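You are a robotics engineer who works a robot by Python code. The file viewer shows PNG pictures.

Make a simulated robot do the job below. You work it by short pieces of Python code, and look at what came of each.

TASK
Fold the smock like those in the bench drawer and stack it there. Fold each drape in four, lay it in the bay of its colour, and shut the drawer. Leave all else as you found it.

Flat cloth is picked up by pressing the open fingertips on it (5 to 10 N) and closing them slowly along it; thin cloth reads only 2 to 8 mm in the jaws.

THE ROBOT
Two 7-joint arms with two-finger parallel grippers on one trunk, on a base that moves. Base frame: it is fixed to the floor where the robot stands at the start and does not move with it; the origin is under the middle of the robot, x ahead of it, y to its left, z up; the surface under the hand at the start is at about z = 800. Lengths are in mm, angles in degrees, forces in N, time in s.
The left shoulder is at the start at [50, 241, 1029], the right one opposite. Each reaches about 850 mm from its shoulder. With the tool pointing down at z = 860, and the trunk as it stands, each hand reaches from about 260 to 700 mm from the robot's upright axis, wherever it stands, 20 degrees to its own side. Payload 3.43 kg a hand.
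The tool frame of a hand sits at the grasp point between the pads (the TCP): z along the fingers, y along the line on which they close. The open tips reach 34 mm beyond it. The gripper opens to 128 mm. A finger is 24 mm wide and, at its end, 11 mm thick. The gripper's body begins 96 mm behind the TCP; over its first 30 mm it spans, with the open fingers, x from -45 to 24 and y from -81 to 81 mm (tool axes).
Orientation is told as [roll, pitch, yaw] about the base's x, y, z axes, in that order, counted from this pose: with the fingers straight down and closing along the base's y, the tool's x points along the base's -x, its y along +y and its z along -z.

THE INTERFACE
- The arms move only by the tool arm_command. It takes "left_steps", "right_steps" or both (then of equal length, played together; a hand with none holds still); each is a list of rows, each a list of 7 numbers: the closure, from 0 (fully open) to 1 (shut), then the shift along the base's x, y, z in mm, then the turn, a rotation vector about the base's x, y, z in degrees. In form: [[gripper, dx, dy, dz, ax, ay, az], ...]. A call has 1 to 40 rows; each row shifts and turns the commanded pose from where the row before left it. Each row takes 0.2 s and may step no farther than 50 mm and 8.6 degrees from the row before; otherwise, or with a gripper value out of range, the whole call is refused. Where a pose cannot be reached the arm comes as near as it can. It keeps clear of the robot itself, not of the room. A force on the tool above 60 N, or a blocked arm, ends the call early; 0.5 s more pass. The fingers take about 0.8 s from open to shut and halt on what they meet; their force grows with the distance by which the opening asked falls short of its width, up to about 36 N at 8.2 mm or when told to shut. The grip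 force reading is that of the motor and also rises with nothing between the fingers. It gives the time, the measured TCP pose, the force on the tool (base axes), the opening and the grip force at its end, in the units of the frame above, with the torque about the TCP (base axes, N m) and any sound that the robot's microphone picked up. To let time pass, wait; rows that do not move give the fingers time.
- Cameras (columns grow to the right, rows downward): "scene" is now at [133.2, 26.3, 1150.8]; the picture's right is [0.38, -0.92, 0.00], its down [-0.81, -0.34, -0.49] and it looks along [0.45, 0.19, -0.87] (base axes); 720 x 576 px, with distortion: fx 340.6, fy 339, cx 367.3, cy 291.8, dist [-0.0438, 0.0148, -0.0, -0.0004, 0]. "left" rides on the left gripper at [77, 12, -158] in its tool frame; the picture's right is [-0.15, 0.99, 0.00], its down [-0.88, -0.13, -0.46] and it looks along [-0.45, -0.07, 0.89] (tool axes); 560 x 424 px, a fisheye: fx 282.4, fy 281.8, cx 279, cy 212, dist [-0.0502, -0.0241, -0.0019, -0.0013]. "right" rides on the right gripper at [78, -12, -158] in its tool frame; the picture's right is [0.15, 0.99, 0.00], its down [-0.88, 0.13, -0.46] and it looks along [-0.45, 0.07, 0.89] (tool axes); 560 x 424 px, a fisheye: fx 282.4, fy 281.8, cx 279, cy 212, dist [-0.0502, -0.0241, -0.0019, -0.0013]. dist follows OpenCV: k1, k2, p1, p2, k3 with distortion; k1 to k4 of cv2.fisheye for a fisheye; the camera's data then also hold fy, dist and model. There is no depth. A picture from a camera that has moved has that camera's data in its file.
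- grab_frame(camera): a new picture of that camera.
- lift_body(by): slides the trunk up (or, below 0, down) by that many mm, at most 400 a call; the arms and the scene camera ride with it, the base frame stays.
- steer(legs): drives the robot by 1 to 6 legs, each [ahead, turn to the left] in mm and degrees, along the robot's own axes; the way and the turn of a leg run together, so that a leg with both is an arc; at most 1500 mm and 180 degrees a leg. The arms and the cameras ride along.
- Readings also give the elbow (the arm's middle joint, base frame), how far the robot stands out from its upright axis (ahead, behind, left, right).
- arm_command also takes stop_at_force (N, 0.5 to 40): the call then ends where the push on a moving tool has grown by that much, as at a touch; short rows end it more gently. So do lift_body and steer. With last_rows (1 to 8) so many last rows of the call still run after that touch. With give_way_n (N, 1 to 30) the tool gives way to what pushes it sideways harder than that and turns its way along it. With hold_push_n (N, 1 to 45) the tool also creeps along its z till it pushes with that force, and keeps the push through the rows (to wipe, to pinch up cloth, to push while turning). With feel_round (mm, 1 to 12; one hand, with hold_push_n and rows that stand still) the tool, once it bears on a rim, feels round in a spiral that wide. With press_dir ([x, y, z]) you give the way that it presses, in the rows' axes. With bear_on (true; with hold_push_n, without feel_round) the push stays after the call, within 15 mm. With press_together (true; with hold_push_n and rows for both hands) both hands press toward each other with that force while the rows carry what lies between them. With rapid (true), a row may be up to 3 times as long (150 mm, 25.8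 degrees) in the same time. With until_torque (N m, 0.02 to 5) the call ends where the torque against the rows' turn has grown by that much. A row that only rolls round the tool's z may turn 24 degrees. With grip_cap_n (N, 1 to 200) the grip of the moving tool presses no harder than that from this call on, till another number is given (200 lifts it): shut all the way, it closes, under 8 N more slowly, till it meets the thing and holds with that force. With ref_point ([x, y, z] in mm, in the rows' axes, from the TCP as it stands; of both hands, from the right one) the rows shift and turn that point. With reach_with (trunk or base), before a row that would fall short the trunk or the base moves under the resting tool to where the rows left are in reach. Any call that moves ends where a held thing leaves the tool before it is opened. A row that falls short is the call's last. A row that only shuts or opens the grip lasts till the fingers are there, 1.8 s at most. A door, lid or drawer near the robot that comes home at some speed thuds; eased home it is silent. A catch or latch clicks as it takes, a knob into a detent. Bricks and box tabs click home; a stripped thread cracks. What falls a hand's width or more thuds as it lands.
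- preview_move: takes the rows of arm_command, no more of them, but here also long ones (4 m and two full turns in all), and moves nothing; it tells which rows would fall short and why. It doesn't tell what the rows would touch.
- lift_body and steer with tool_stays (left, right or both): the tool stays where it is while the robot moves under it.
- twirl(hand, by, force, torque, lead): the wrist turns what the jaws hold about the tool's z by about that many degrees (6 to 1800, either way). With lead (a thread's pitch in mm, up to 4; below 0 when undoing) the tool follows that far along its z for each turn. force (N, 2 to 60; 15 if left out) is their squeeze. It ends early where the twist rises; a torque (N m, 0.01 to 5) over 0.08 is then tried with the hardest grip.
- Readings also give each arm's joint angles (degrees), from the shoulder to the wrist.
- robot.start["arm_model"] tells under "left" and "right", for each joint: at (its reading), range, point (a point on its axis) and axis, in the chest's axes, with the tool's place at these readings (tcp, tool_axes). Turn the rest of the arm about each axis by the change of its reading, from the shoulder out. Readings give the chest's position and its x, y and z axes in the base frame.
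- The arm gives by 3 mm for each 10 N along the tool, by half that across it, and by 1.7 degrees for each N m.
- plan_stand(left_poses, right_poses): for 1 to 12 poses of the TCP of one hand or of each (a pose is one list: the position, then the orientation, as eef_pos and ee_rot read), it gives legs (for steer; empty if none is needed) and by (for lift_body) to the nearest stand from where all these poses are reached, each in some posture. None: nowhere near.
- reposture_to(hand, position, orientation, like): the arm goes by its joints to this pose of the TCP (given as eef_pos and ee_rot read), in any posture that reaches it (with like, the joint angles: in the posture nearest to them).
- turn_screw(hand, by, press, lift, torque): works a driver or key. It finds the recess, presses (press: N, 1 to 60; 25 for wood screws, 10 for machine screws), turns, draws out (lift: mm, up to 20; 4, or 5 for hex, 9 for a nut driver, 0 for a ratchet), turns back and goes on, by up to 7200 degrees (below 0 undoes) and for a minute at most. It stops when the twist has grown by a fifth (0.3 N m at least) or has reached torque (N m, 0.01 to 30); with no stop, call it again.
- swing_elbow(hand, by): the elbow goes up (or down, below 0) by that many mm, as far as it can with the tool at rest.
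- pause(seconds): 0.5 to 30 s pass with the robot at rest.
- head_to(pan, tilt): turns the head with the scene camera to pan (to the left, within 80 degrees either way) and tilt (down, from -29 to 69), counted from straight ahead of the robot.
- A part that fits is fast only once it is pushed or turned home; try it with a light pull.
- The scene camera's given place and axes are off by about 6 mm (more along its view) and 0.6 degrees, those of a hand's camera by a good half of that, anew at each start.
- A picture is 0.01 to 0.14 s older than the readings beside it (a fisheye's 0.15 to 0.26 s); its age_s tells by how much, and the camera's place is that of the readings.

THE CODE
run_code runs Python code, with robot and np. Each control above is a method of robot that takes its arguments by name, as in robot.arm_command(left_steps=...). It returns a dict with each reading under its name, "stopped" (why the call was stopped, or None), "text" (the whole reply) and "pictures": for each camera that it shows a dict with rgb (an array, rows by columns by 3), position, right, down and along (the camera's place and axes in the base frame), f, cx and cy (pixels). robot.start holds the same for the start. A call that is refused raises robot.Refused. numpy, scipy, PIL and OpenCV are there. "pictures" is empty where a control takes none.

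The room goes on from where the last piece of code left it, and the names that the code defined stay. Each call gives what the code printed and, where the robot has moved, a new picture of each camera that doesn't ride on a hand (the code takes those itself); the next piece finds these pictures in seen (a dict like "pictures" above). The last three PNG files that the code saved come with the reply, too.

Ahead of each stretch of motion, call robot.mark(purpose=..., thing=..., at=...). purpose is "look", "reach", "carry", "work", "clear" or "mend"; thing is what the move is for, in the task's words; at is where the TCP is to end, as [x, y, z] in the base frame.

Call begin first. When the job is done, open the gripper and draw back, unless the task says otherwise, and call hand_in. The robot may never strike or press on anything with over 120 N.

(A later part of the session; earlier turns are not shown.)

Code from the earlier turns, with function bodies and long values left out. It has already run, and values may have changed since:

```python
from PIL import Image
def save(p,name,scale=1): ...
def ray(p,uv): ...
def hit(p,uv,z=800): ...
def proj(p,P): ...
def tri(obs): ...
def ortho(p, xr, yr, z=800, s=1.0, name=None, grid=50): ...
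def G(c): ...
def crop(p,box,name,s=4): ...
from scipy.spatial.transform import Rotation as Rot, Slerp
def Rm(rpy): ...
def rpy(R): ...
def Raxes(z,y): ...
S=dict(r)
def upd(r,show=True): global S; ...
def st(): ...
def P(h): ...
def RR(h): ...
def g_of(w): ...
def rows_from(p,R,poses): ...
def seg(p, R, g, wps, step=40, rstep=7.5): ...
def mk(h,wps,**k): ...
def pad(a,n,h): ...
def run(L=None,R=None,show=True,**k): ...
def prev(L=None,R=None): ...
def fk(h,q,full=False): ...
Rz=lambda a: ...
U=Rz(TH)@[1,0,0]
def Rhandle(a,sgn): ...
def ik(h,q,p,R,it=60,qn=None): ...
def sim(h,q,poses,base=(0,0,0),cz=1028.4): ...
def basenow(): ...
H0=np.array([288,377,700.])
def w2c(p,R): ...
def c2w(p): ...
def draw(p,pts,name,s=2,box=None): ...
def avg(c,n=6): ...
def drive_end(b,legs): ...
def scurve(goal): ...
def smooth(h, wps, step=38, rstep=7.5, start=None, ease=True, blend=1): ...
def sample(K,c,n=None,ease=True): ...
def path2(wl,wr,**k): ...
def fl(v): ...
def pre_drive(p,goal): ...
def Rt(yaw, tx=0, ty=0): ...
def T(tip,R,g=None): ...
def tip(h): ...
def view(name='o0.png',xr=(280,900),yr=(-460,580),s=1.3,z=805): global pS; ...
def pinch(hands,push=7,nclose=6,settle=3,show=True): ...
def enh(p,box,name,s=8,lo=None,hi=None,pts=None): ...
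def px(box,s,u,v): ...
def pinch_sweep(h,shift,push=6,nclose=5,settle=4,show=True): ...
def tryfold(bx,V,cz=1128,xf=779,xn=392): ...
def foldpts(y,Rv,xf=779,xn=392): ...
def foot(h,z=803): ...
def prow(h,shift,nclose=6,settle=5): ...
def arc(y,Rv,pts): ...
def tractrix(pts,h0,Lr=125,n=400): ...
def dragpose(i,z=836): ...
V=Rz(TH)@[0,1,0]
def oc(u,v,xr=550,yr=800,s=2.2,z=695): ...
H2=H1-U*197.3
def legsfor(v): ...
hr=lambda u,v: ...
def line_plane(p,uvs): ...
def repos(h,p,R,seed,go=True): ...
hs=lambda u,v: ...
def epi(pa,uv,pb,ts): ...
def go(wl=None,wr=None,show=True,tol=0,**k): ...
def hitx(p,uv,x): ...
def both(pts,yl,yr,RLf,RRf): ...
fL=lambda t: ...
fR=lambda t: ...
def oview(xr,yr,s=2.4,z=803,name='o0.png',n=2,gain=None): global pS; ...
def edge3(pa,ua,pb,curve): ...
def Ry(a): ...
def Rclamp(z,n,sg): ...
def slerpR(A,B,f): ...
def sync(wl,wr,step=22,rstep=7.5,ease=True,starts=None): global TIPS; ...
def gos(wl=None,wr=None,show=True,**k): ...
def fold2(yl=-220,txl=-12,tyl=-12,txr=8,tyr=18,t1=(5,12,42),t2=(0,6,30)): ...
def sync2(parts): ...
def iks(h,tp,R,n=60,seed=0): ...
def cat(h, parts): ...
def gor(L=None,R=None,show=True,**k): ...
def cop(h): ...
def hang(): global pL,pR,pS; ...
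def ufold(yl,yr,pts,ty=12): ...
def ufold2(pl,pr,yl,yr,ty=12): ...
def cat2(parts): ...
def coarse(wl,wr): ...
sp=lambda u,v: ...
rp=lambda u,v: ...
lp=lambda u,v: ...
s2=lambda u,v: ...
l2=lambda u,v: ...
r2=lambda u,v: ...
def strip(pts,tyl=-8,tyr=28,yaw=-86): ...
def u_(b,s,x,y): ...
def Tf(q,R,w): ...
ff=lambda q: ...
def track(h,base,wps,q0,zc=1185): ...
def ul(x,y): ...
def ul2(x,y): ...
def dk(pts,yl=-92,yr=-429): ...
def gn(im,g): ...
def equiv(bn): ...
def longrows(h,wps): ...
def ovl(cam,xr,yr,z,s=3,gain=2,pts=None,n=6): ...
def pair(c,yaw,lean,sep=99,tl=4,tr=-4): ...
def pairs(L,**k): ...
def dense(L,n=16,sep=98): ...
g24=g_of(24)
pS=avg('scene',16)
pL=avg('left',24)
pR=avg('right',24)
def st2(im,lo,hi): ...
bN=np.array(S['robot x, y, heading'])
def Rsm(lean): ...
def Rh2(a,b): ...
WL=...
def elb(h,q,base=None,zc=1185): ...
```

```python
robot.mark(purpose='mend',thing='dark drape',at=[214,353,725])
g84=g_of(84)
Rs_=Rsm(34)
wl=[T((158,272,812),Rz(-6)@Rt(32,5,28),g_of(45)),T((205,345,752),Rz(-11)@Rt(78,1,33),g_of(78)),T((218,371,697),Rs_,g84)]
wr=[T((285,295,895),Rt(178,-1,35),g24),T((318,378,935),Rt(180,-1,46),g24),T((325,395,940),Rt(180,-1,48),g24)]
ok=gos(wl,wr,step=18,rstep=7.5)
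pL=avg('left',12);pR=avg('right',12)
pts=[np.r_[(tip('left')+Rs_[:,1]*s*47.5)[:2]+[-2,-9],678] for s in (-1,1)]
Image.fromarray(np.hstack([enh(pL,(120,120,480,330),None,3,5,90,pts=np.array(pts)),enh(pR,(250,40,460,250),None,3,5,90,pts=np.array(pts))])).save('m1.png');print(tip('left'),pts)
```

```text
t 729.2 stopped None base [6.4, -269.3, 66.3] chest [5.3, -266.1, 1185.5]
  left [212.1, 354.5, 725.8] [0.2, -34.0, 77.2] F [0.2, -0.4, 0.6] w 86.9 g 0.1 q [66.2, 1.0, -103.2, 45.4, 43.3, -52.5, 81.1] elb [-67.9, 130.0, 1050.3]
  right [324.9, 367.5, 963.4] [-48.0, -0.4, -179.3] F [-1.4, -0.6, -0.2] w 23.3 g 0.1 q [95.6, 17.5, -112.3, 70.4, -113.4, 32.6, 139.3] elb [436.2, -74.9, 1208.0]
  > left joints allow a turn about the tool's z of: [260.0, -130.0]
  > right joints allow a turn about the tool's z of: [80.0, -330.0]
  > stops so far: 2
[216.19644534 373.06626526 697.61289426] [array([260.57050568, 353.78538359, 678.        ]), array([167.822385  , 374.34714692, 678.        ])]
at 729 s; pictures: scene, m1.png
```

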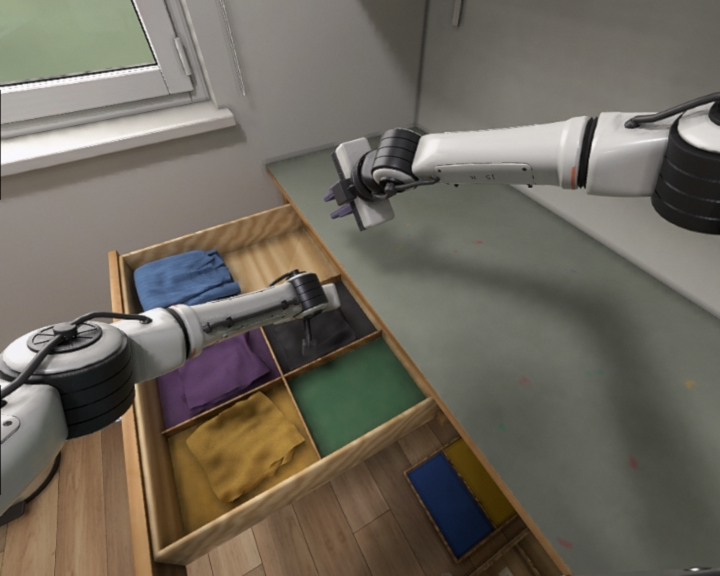

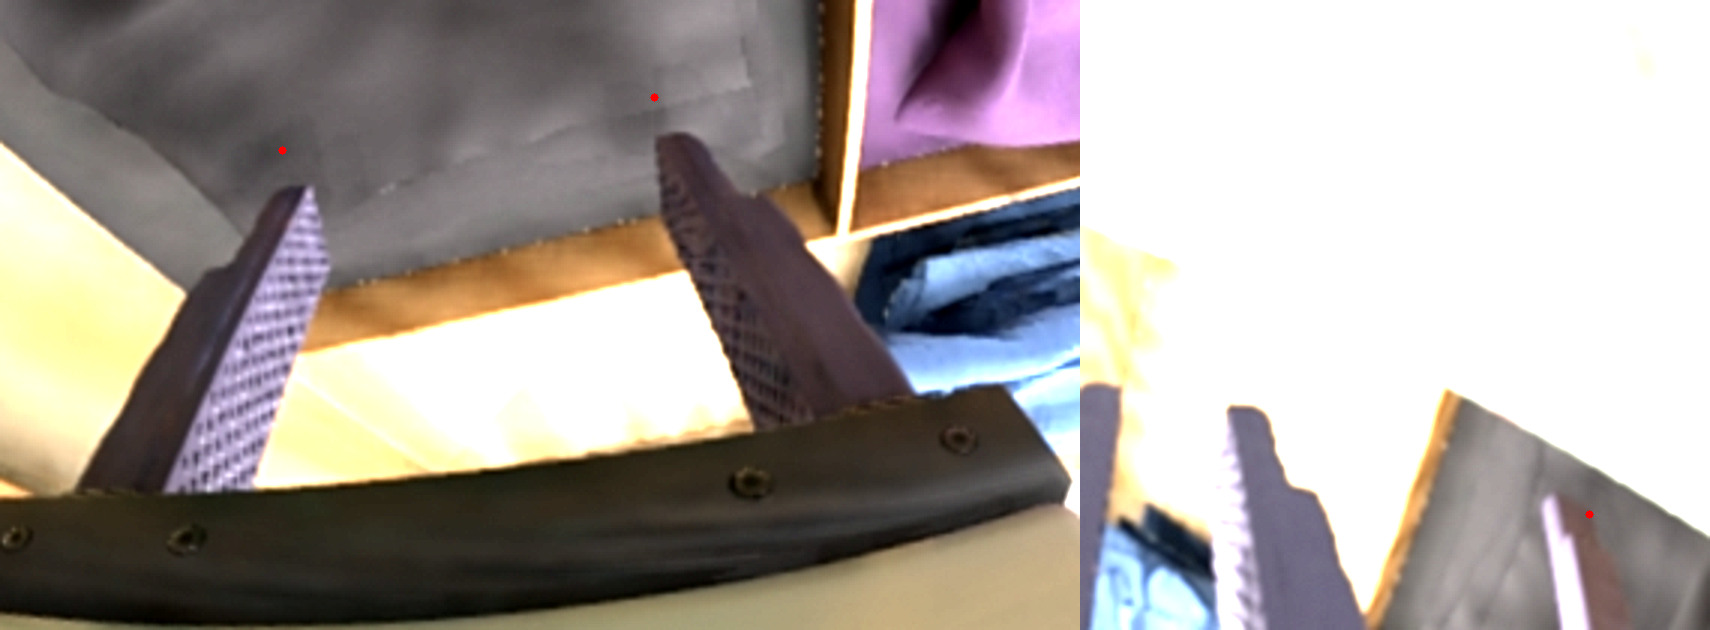

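```python
robot.mark(purpose='mend',thing='dark drape',at=[214,368,705])
pL0,pR0=pL,pR
ok=gos([T((217,364,685),Rs_,g84)],None,step=8,ease=False,show=False);st()
if ok:
    rows=[[g84,0,0,0,0,0,0]]*4+[[g84,*(V*22/8),0,0,0]]*8
    try: r=run(L=rows,hold_push_n=2.5,press_dir=[0,0,-1])
    except robot.Refused as e: print('refused',e)
pL=avg('left',16);pR=avg('right',16)
Image.fromarray(np.hstack([st2(ortho(p,(110,320),(280,460),673,4.4),25,75) for p in (pL0,pL)])).save('m1.png');print(tip('left'))
Image.fromarray(np.hstack([enh(p,(370,170,470,270),None,8,20,80) for p in (pR0,pR)])).save('m2.png')
```

```text
t 730.1 stopped None base [6.4, -269.3, 66.3] chest [5.2, -266.1, 1185.9]
  left [214.4, 346.0, 714.0] [0.1, -34.1, 77.3] F [-0.1, 0.1, 0.2] w 83.4 g 0.1 q [65.7, 0.0, -106.0, 45.0, 43.5, -51.5, 83.6] elb [-63.6, 125.2, 1052.2]
  right [324.7, 367.6, 963.6] [-48.0, -0.4, -179.3] F [-0.1, -0.2, -0.2] w 23.3 g 0.1 q [95.6, 17.5, -112.3, 70.4, -113.4, 32.6, 139.3] elb [436.2, -74.9, 1208.0]
  > left joints allow a turn about the tool's z of: [270.0, -130.0]
  > stops so far: 2
t 732.9 stopped None base [6.4, -269.3, 66.3] chest [5.2, -266.1, 1185.9]
  left [215.5, 366.4, 700.9] [0.3, -33.9, 77.2] F [0.6, -0.1, -0.8] w 83.4 g 0.2 q [63.1, -4.8, -104.0, 31.3, 46.7, -45.8, 75.3] elb [-42.3, 107.9, 1043.1]
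  right [324.8, 367.6, 963.8] [-48.0, -0.4, -179.3] F [-0.1, 0.0, -0.3] w 23.3 g 0.0 q [95.6, 17.5, -112.3, 70.4, -113.4, 32.6, 139.3] elb [436.2, -74.9, 1208.0]
  > left joints allow a turn about the tool's z of: [250.0, -100.0]
  > stops so far: 2
[219.52764171 384.93126981 672.67996915]
at 733 s; pictures: scene, m1.png, m2.png
```

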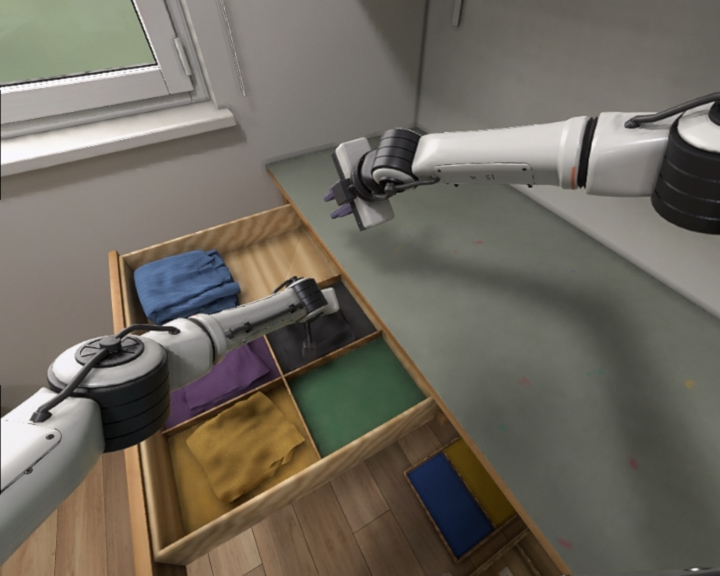

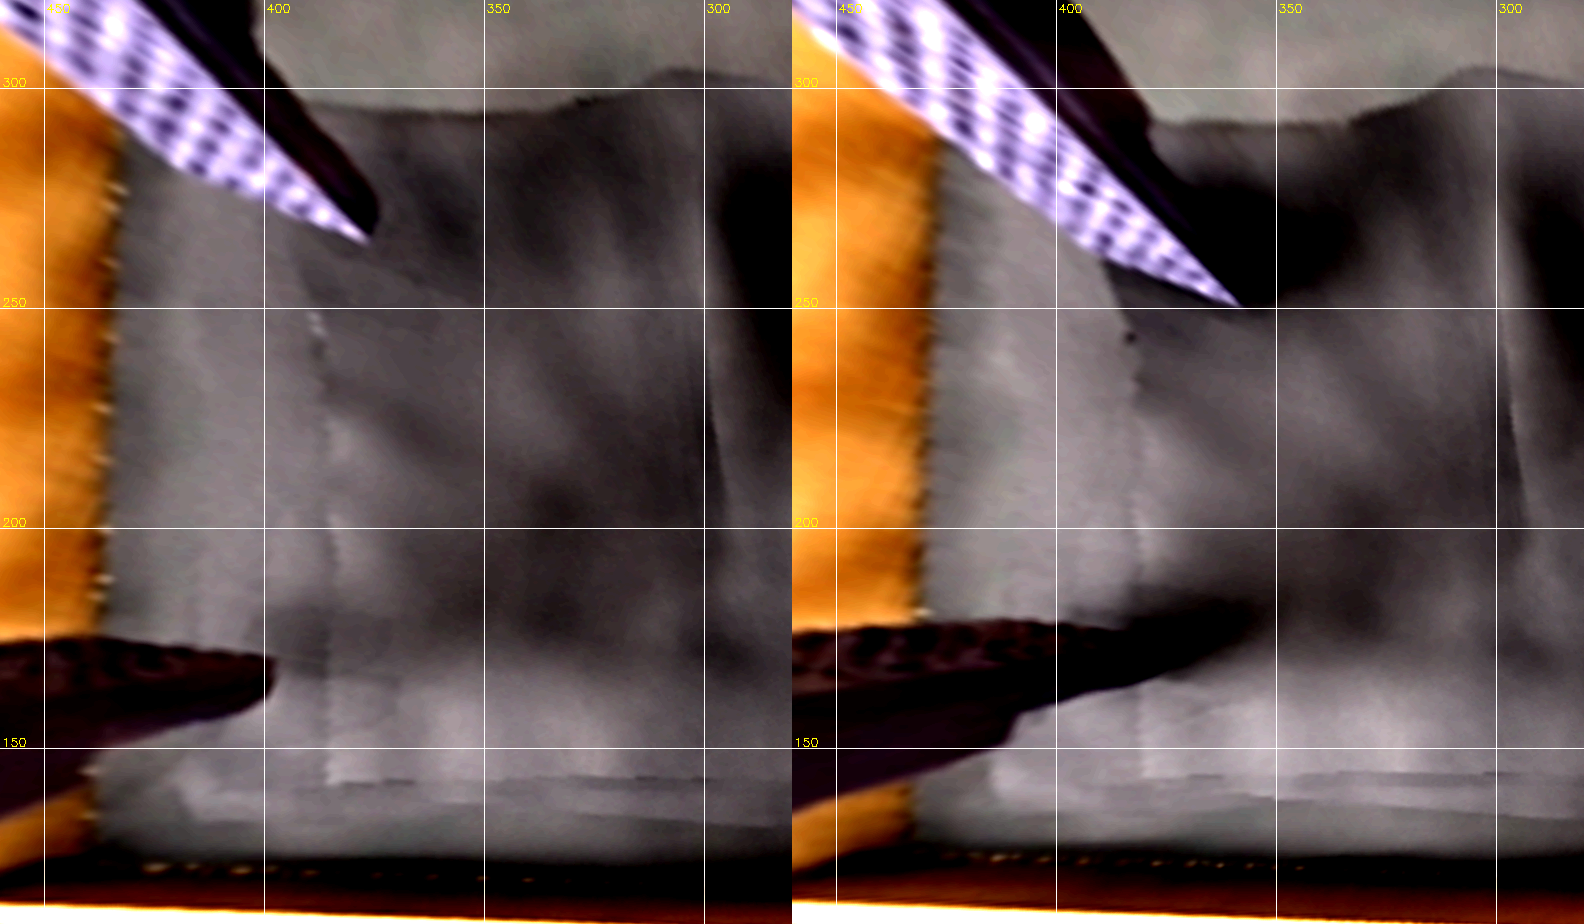

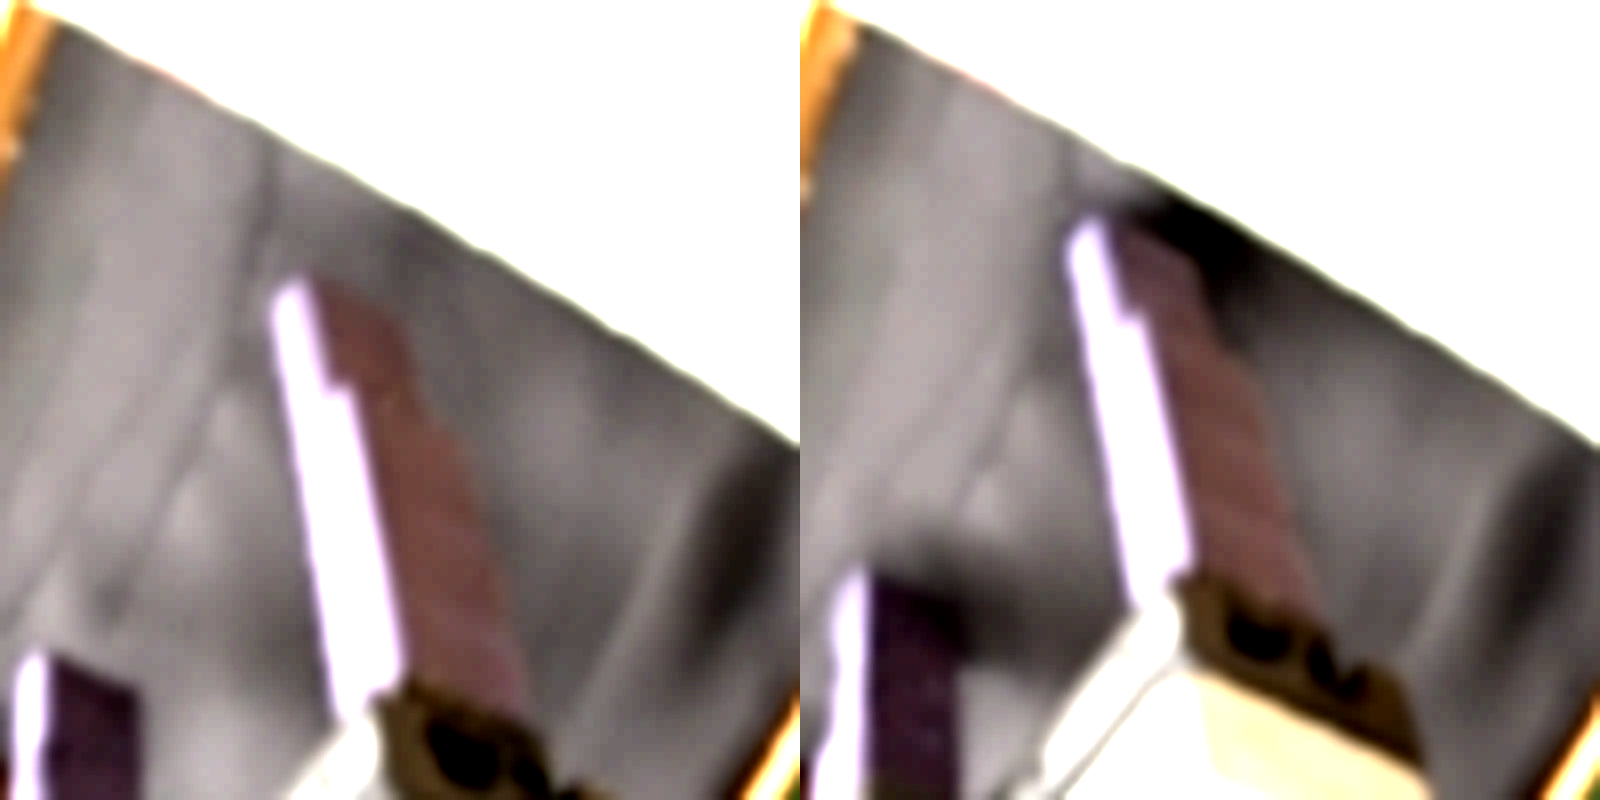

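```python
u0=proj(pL0,np.array([[142,385,673.]]))[0];u1=proj(pL,np.array([[143,381,673.]]))[0]
print(tri([(pL0,u0),(pL,u1)]),pL0['position'],pL['position'])
u0=proj(pL0,np.array([[123,439,673.]]))[0];u1=proj(pL,np.array([[125,433,673.]]))[0]
print(tri([(pL0,u0),(pL,u1)]))
print(r['text'][:300])
enh(pL,(140,100,420,260),'m1.png',6,5,80)
```

```text
(array([137.4, 414.9, 649.1]), [0.3, 0.3]) [167.6 208.8 812.8] [171.1 219.6 787.7]
(array([114.4, 482.8, 646.3]), [0.1, 0.1])
t: 732.9
left_eef_pos: [215.5, 366.4, 700.9]
left_ee_rot: [0.3, -33.9, 77.2]
left_ft_force: [0.6, -0.1, -0.8]
left_torque: [0.0, 0.01, 0.0]
left_width: 83.4
left_grip_force: 0.2
left_joint angles: [63.1, -4.8, -104.0, 31.3, 46.7, -45.8, 75.3]
left_elbow: [-42.3, 107.9, 1043.1]
right_eef_pos: [324.8,
at 733 s; pictures: m1.png
```

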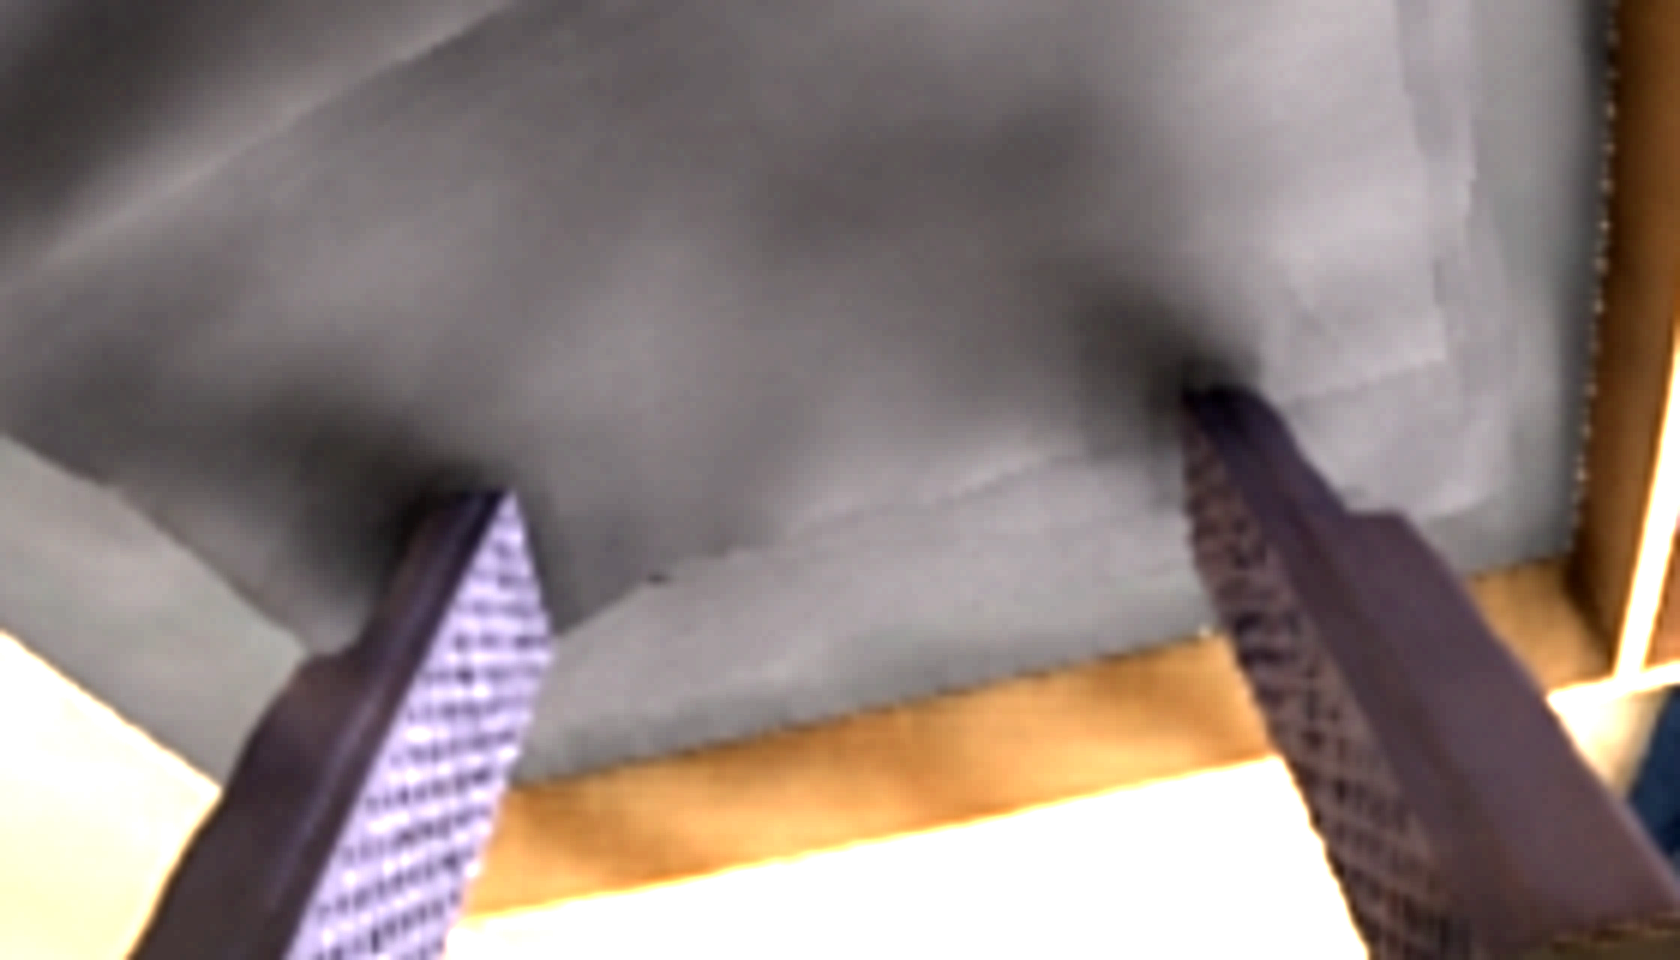

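```python
rows=[[g84,0,-7,1,0,0,0],[g84,0,-7,-2,0,0,0]]+[[g84,0,0,-2.5,0,0,0]]*9
r=run(L=rows,stop_at_force=1.8);print(tip('left'))
pL1=avg('left',16);pR1=avg('right',16)
enh(pL1,(140,100,420,260),'m1.png',6,5,80)
Image.fromarray(np.hstack([enh(p,(370,170,470,270),None,8,20,80) for p in (pR0,pR1)])).save('m2.png')
```

```text
t 734.4 stopped stopped in row 4 (left hand): the force on the tool changed by as much as was asked; the commanded pose now lies on the row's line, as far along as the tool got base [6.4, -269.3, 66.3] chest [5.1, -266.3, 1185.8]
  left [214.0, 353.7, 701.9] [0.2, -34.1, 77.3] F [-0.5, -0.1, 0.6] w 83.4 g 0.1 q [63.4, -2.6, -104.7, 37.7, 43.8, -48.4, 80.1] elb [-56.8, 117.1, 1042.9]
  right [324.9, 367.4, 963.8] [-48.0, -0.4, -179.3] F [0.4, 0.4, 0.3] w 23.3 g 0.0 q [95.6, 17.5, -112.3, 70.4, -113.4, 32.6, 139.3] elb [436.2, -74.9, 1208.0]
  > left joints allow a turn about the tool's z of: [260.0, -100.0]
  > stops so far: 2
  > stopped in row 4 (left hand): the force on the tool changed by as much as was asked; the commanded pose now lies on the row's line, as far along as the tool got
[218.074844   372.32135053 673.74612015]
at 734 s; pictures: scene, m1.png, m2.png
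```

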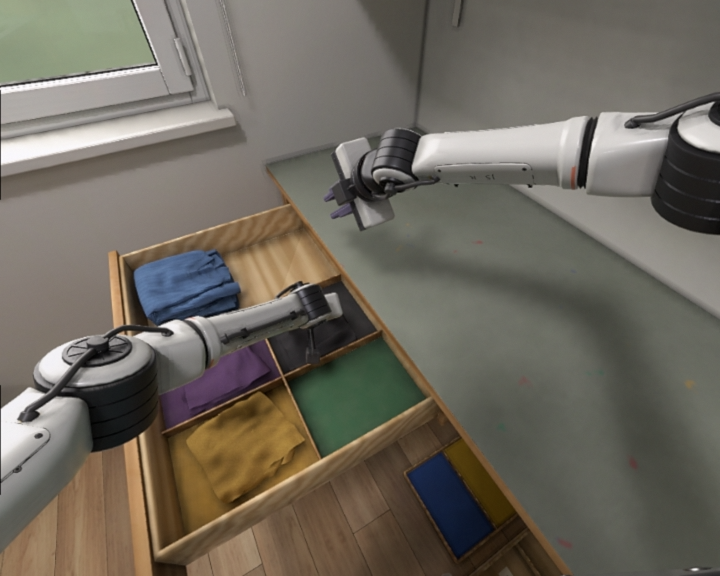

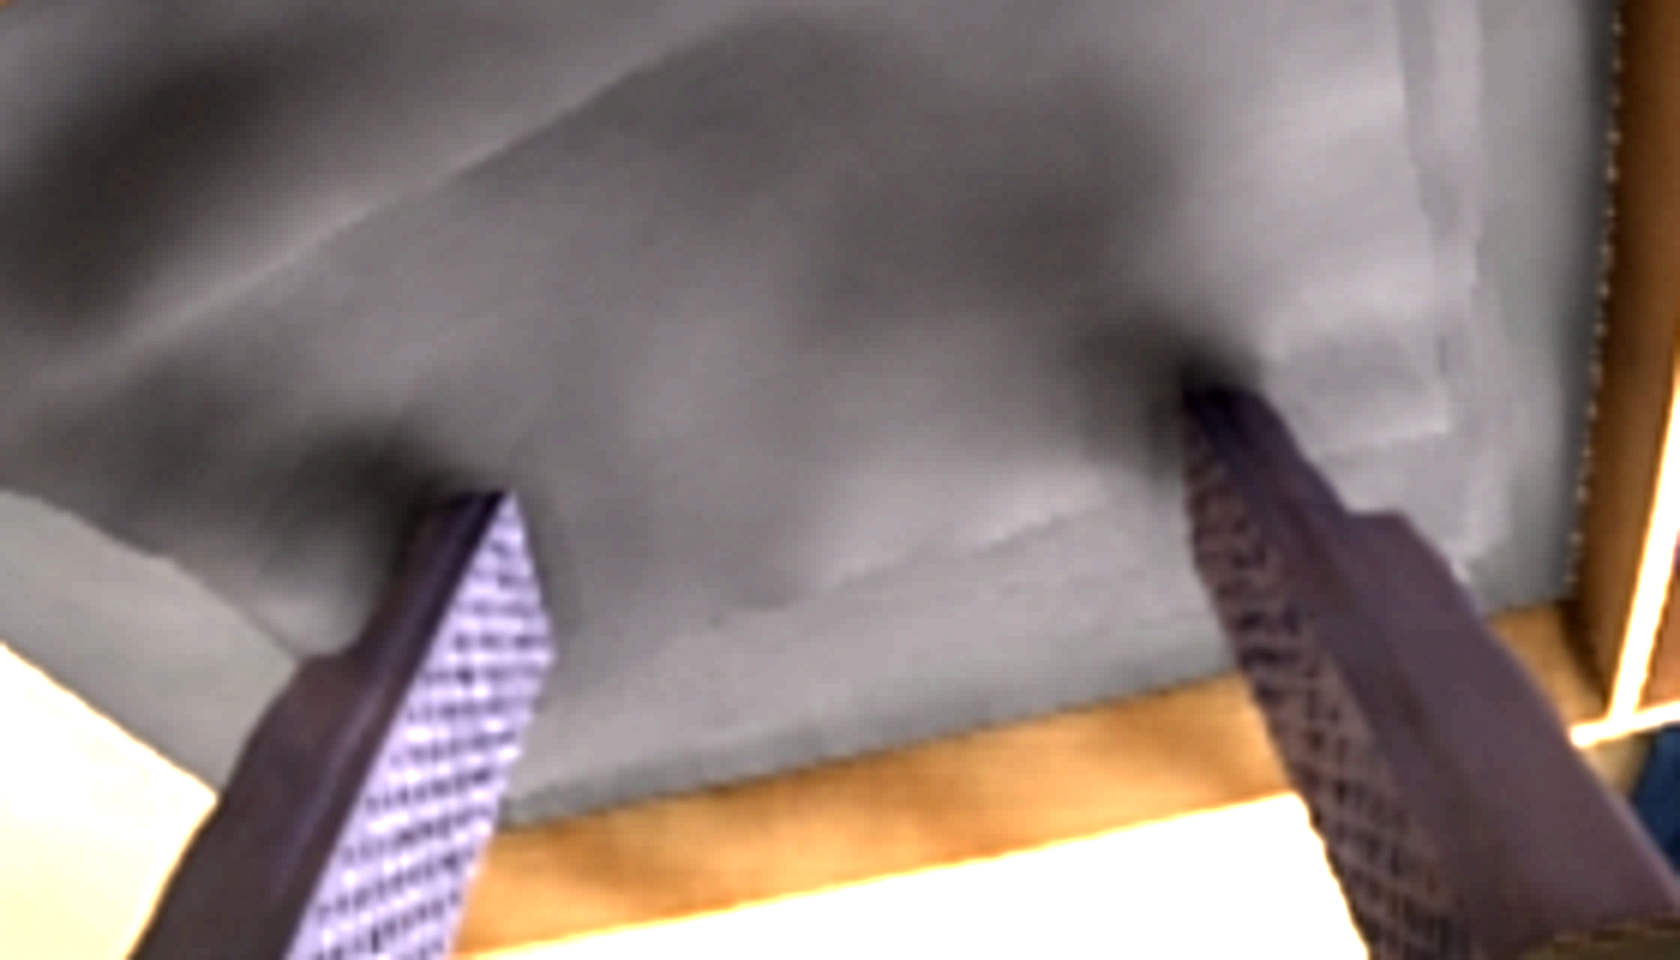

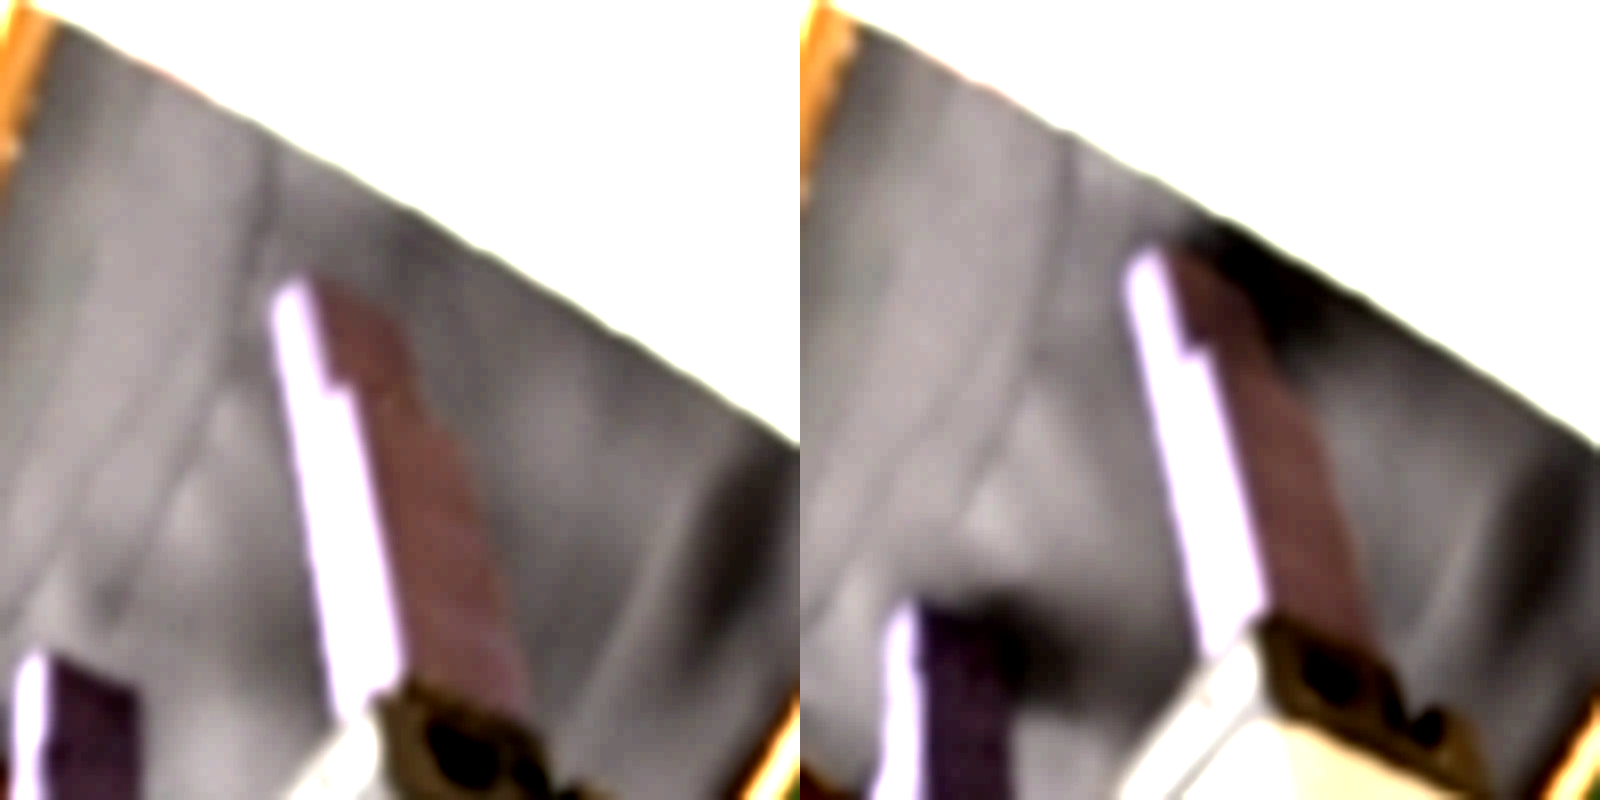

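```python
rows=[[g84,0,0,0,0,0,0]]*4+[[g84,*(V*20/7),0,0,0]]*7
r=run(L=rows,hold_push_n=3.5,press_dir=[0,0,-1]);print(tip('left'))
pL=avg('left',16);pR=avg('right',16)
Image.fromarray(np.hstack([st2(ortho(p,(110,320),(270,460),667,4.4),25,75) for p in (pL1,pL)])).save('m1.png')
Image.fromarray(np.hstack([enh(p,(370,170,470,270),None,8,20,80) for p in (pR0,pR)])).save('m2.png')
```

```text
t 737.0 stopped None base [6.4, -269.3, 66.3] chest [5.2, -266.5, 1185.9]
  left [214.9, 371.4, 700.5] [0.2, -34.0, 77.2] F [-0.1, -1.7, 3.3] w 83.4 g 0.1 q [62.3, -6.5, -102.3, 26.7, 47.3, -44.3, 71.9] elb [-35.0, 100.3, 1039.7]
  right [325.6, 368.6, 964.8] [-48.0, -0.4, -179.4] F [0.0, -0.9, -0.7] w 23.3 g 0.0 q [95.6, 17.5, -112.3, 70.4, -113.4, 32.6, 139.3] elb [436.2, -74.9, 1208.0]
  > left joints allow a turn about the tool's z of: [250.0, -110.0]
  > stops so far: 2
[218.99644534 389.96626526 672.31289426]
at 737 s; pictures: scene, m1.png, m2.png
```

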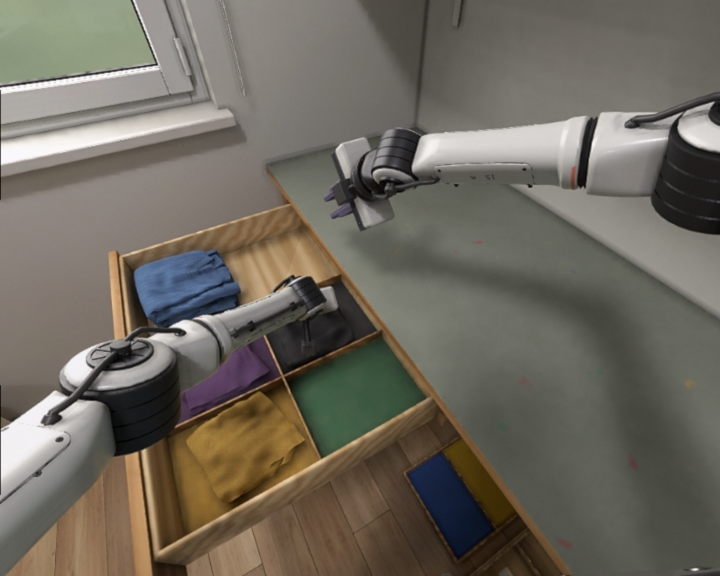

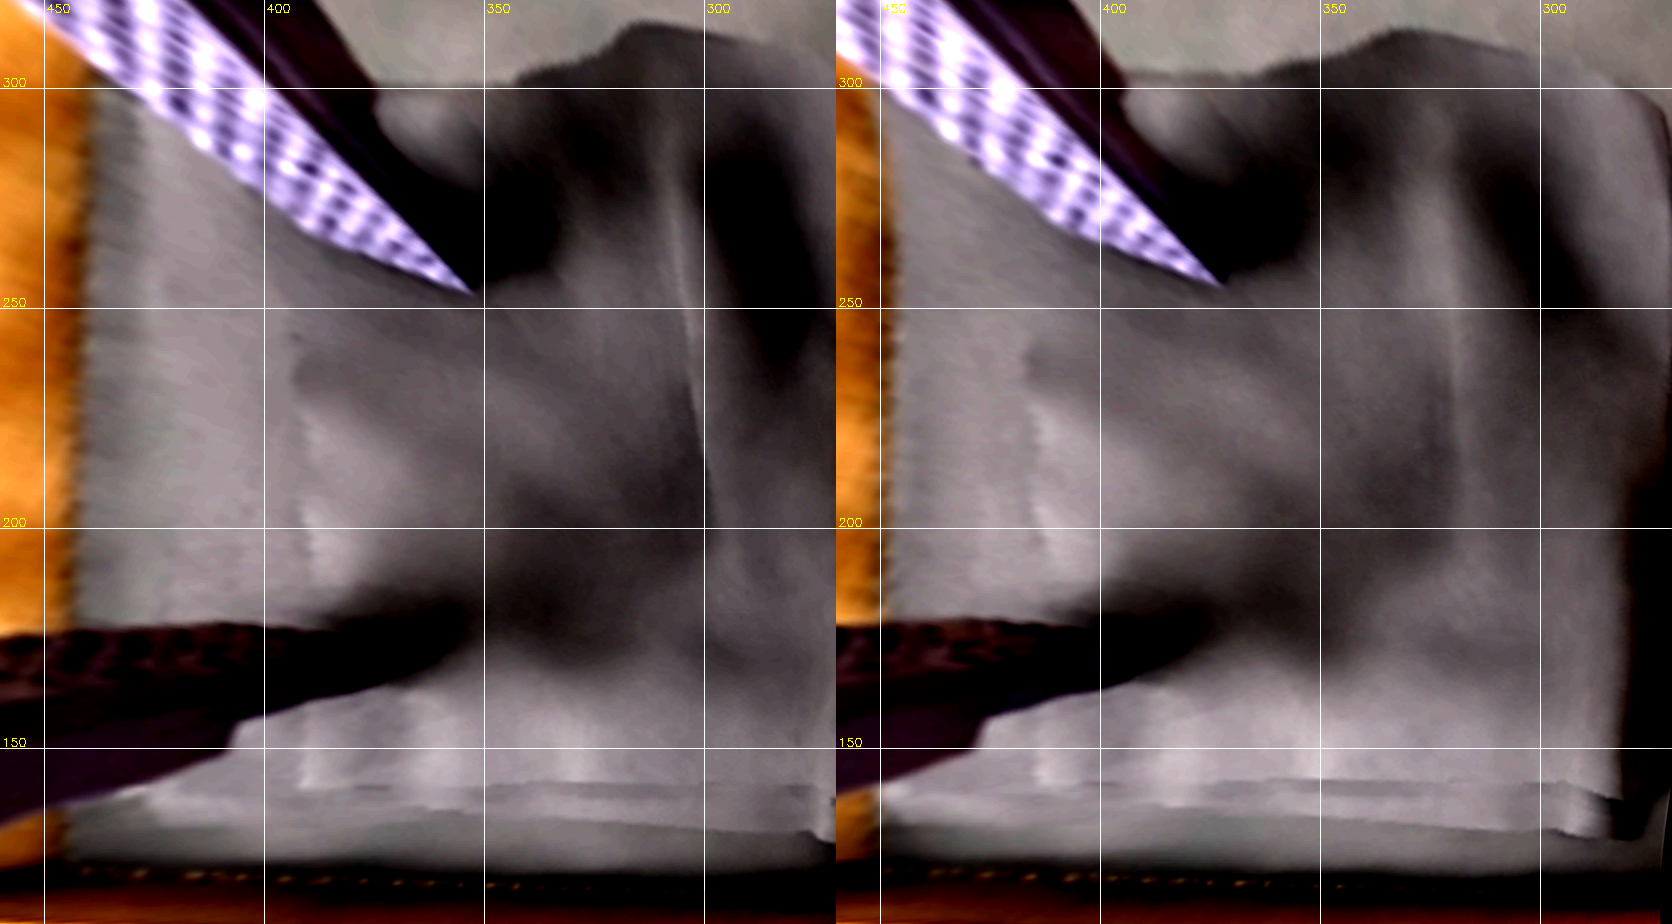

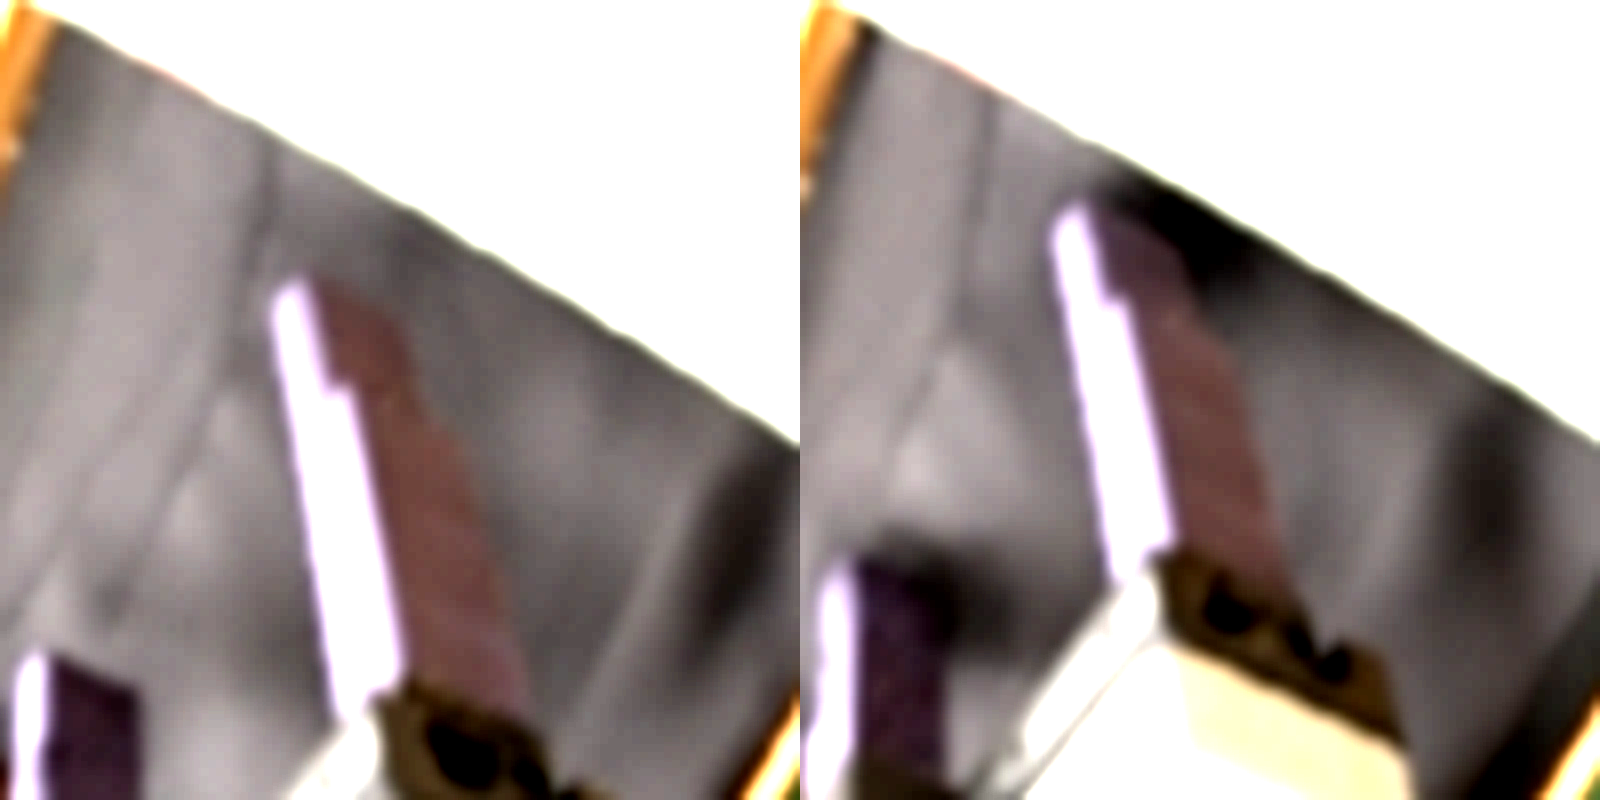

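```python
pL=avg('left',30)
enh(pL,(70,0,440,230),'m1.png',5,8,75)
pS=avg('scene',30);enh(pS,(255,270,385,380),'m2.png',10,10,80)
```

```text
at 737 s; pictures: m1.png, m2.png
```

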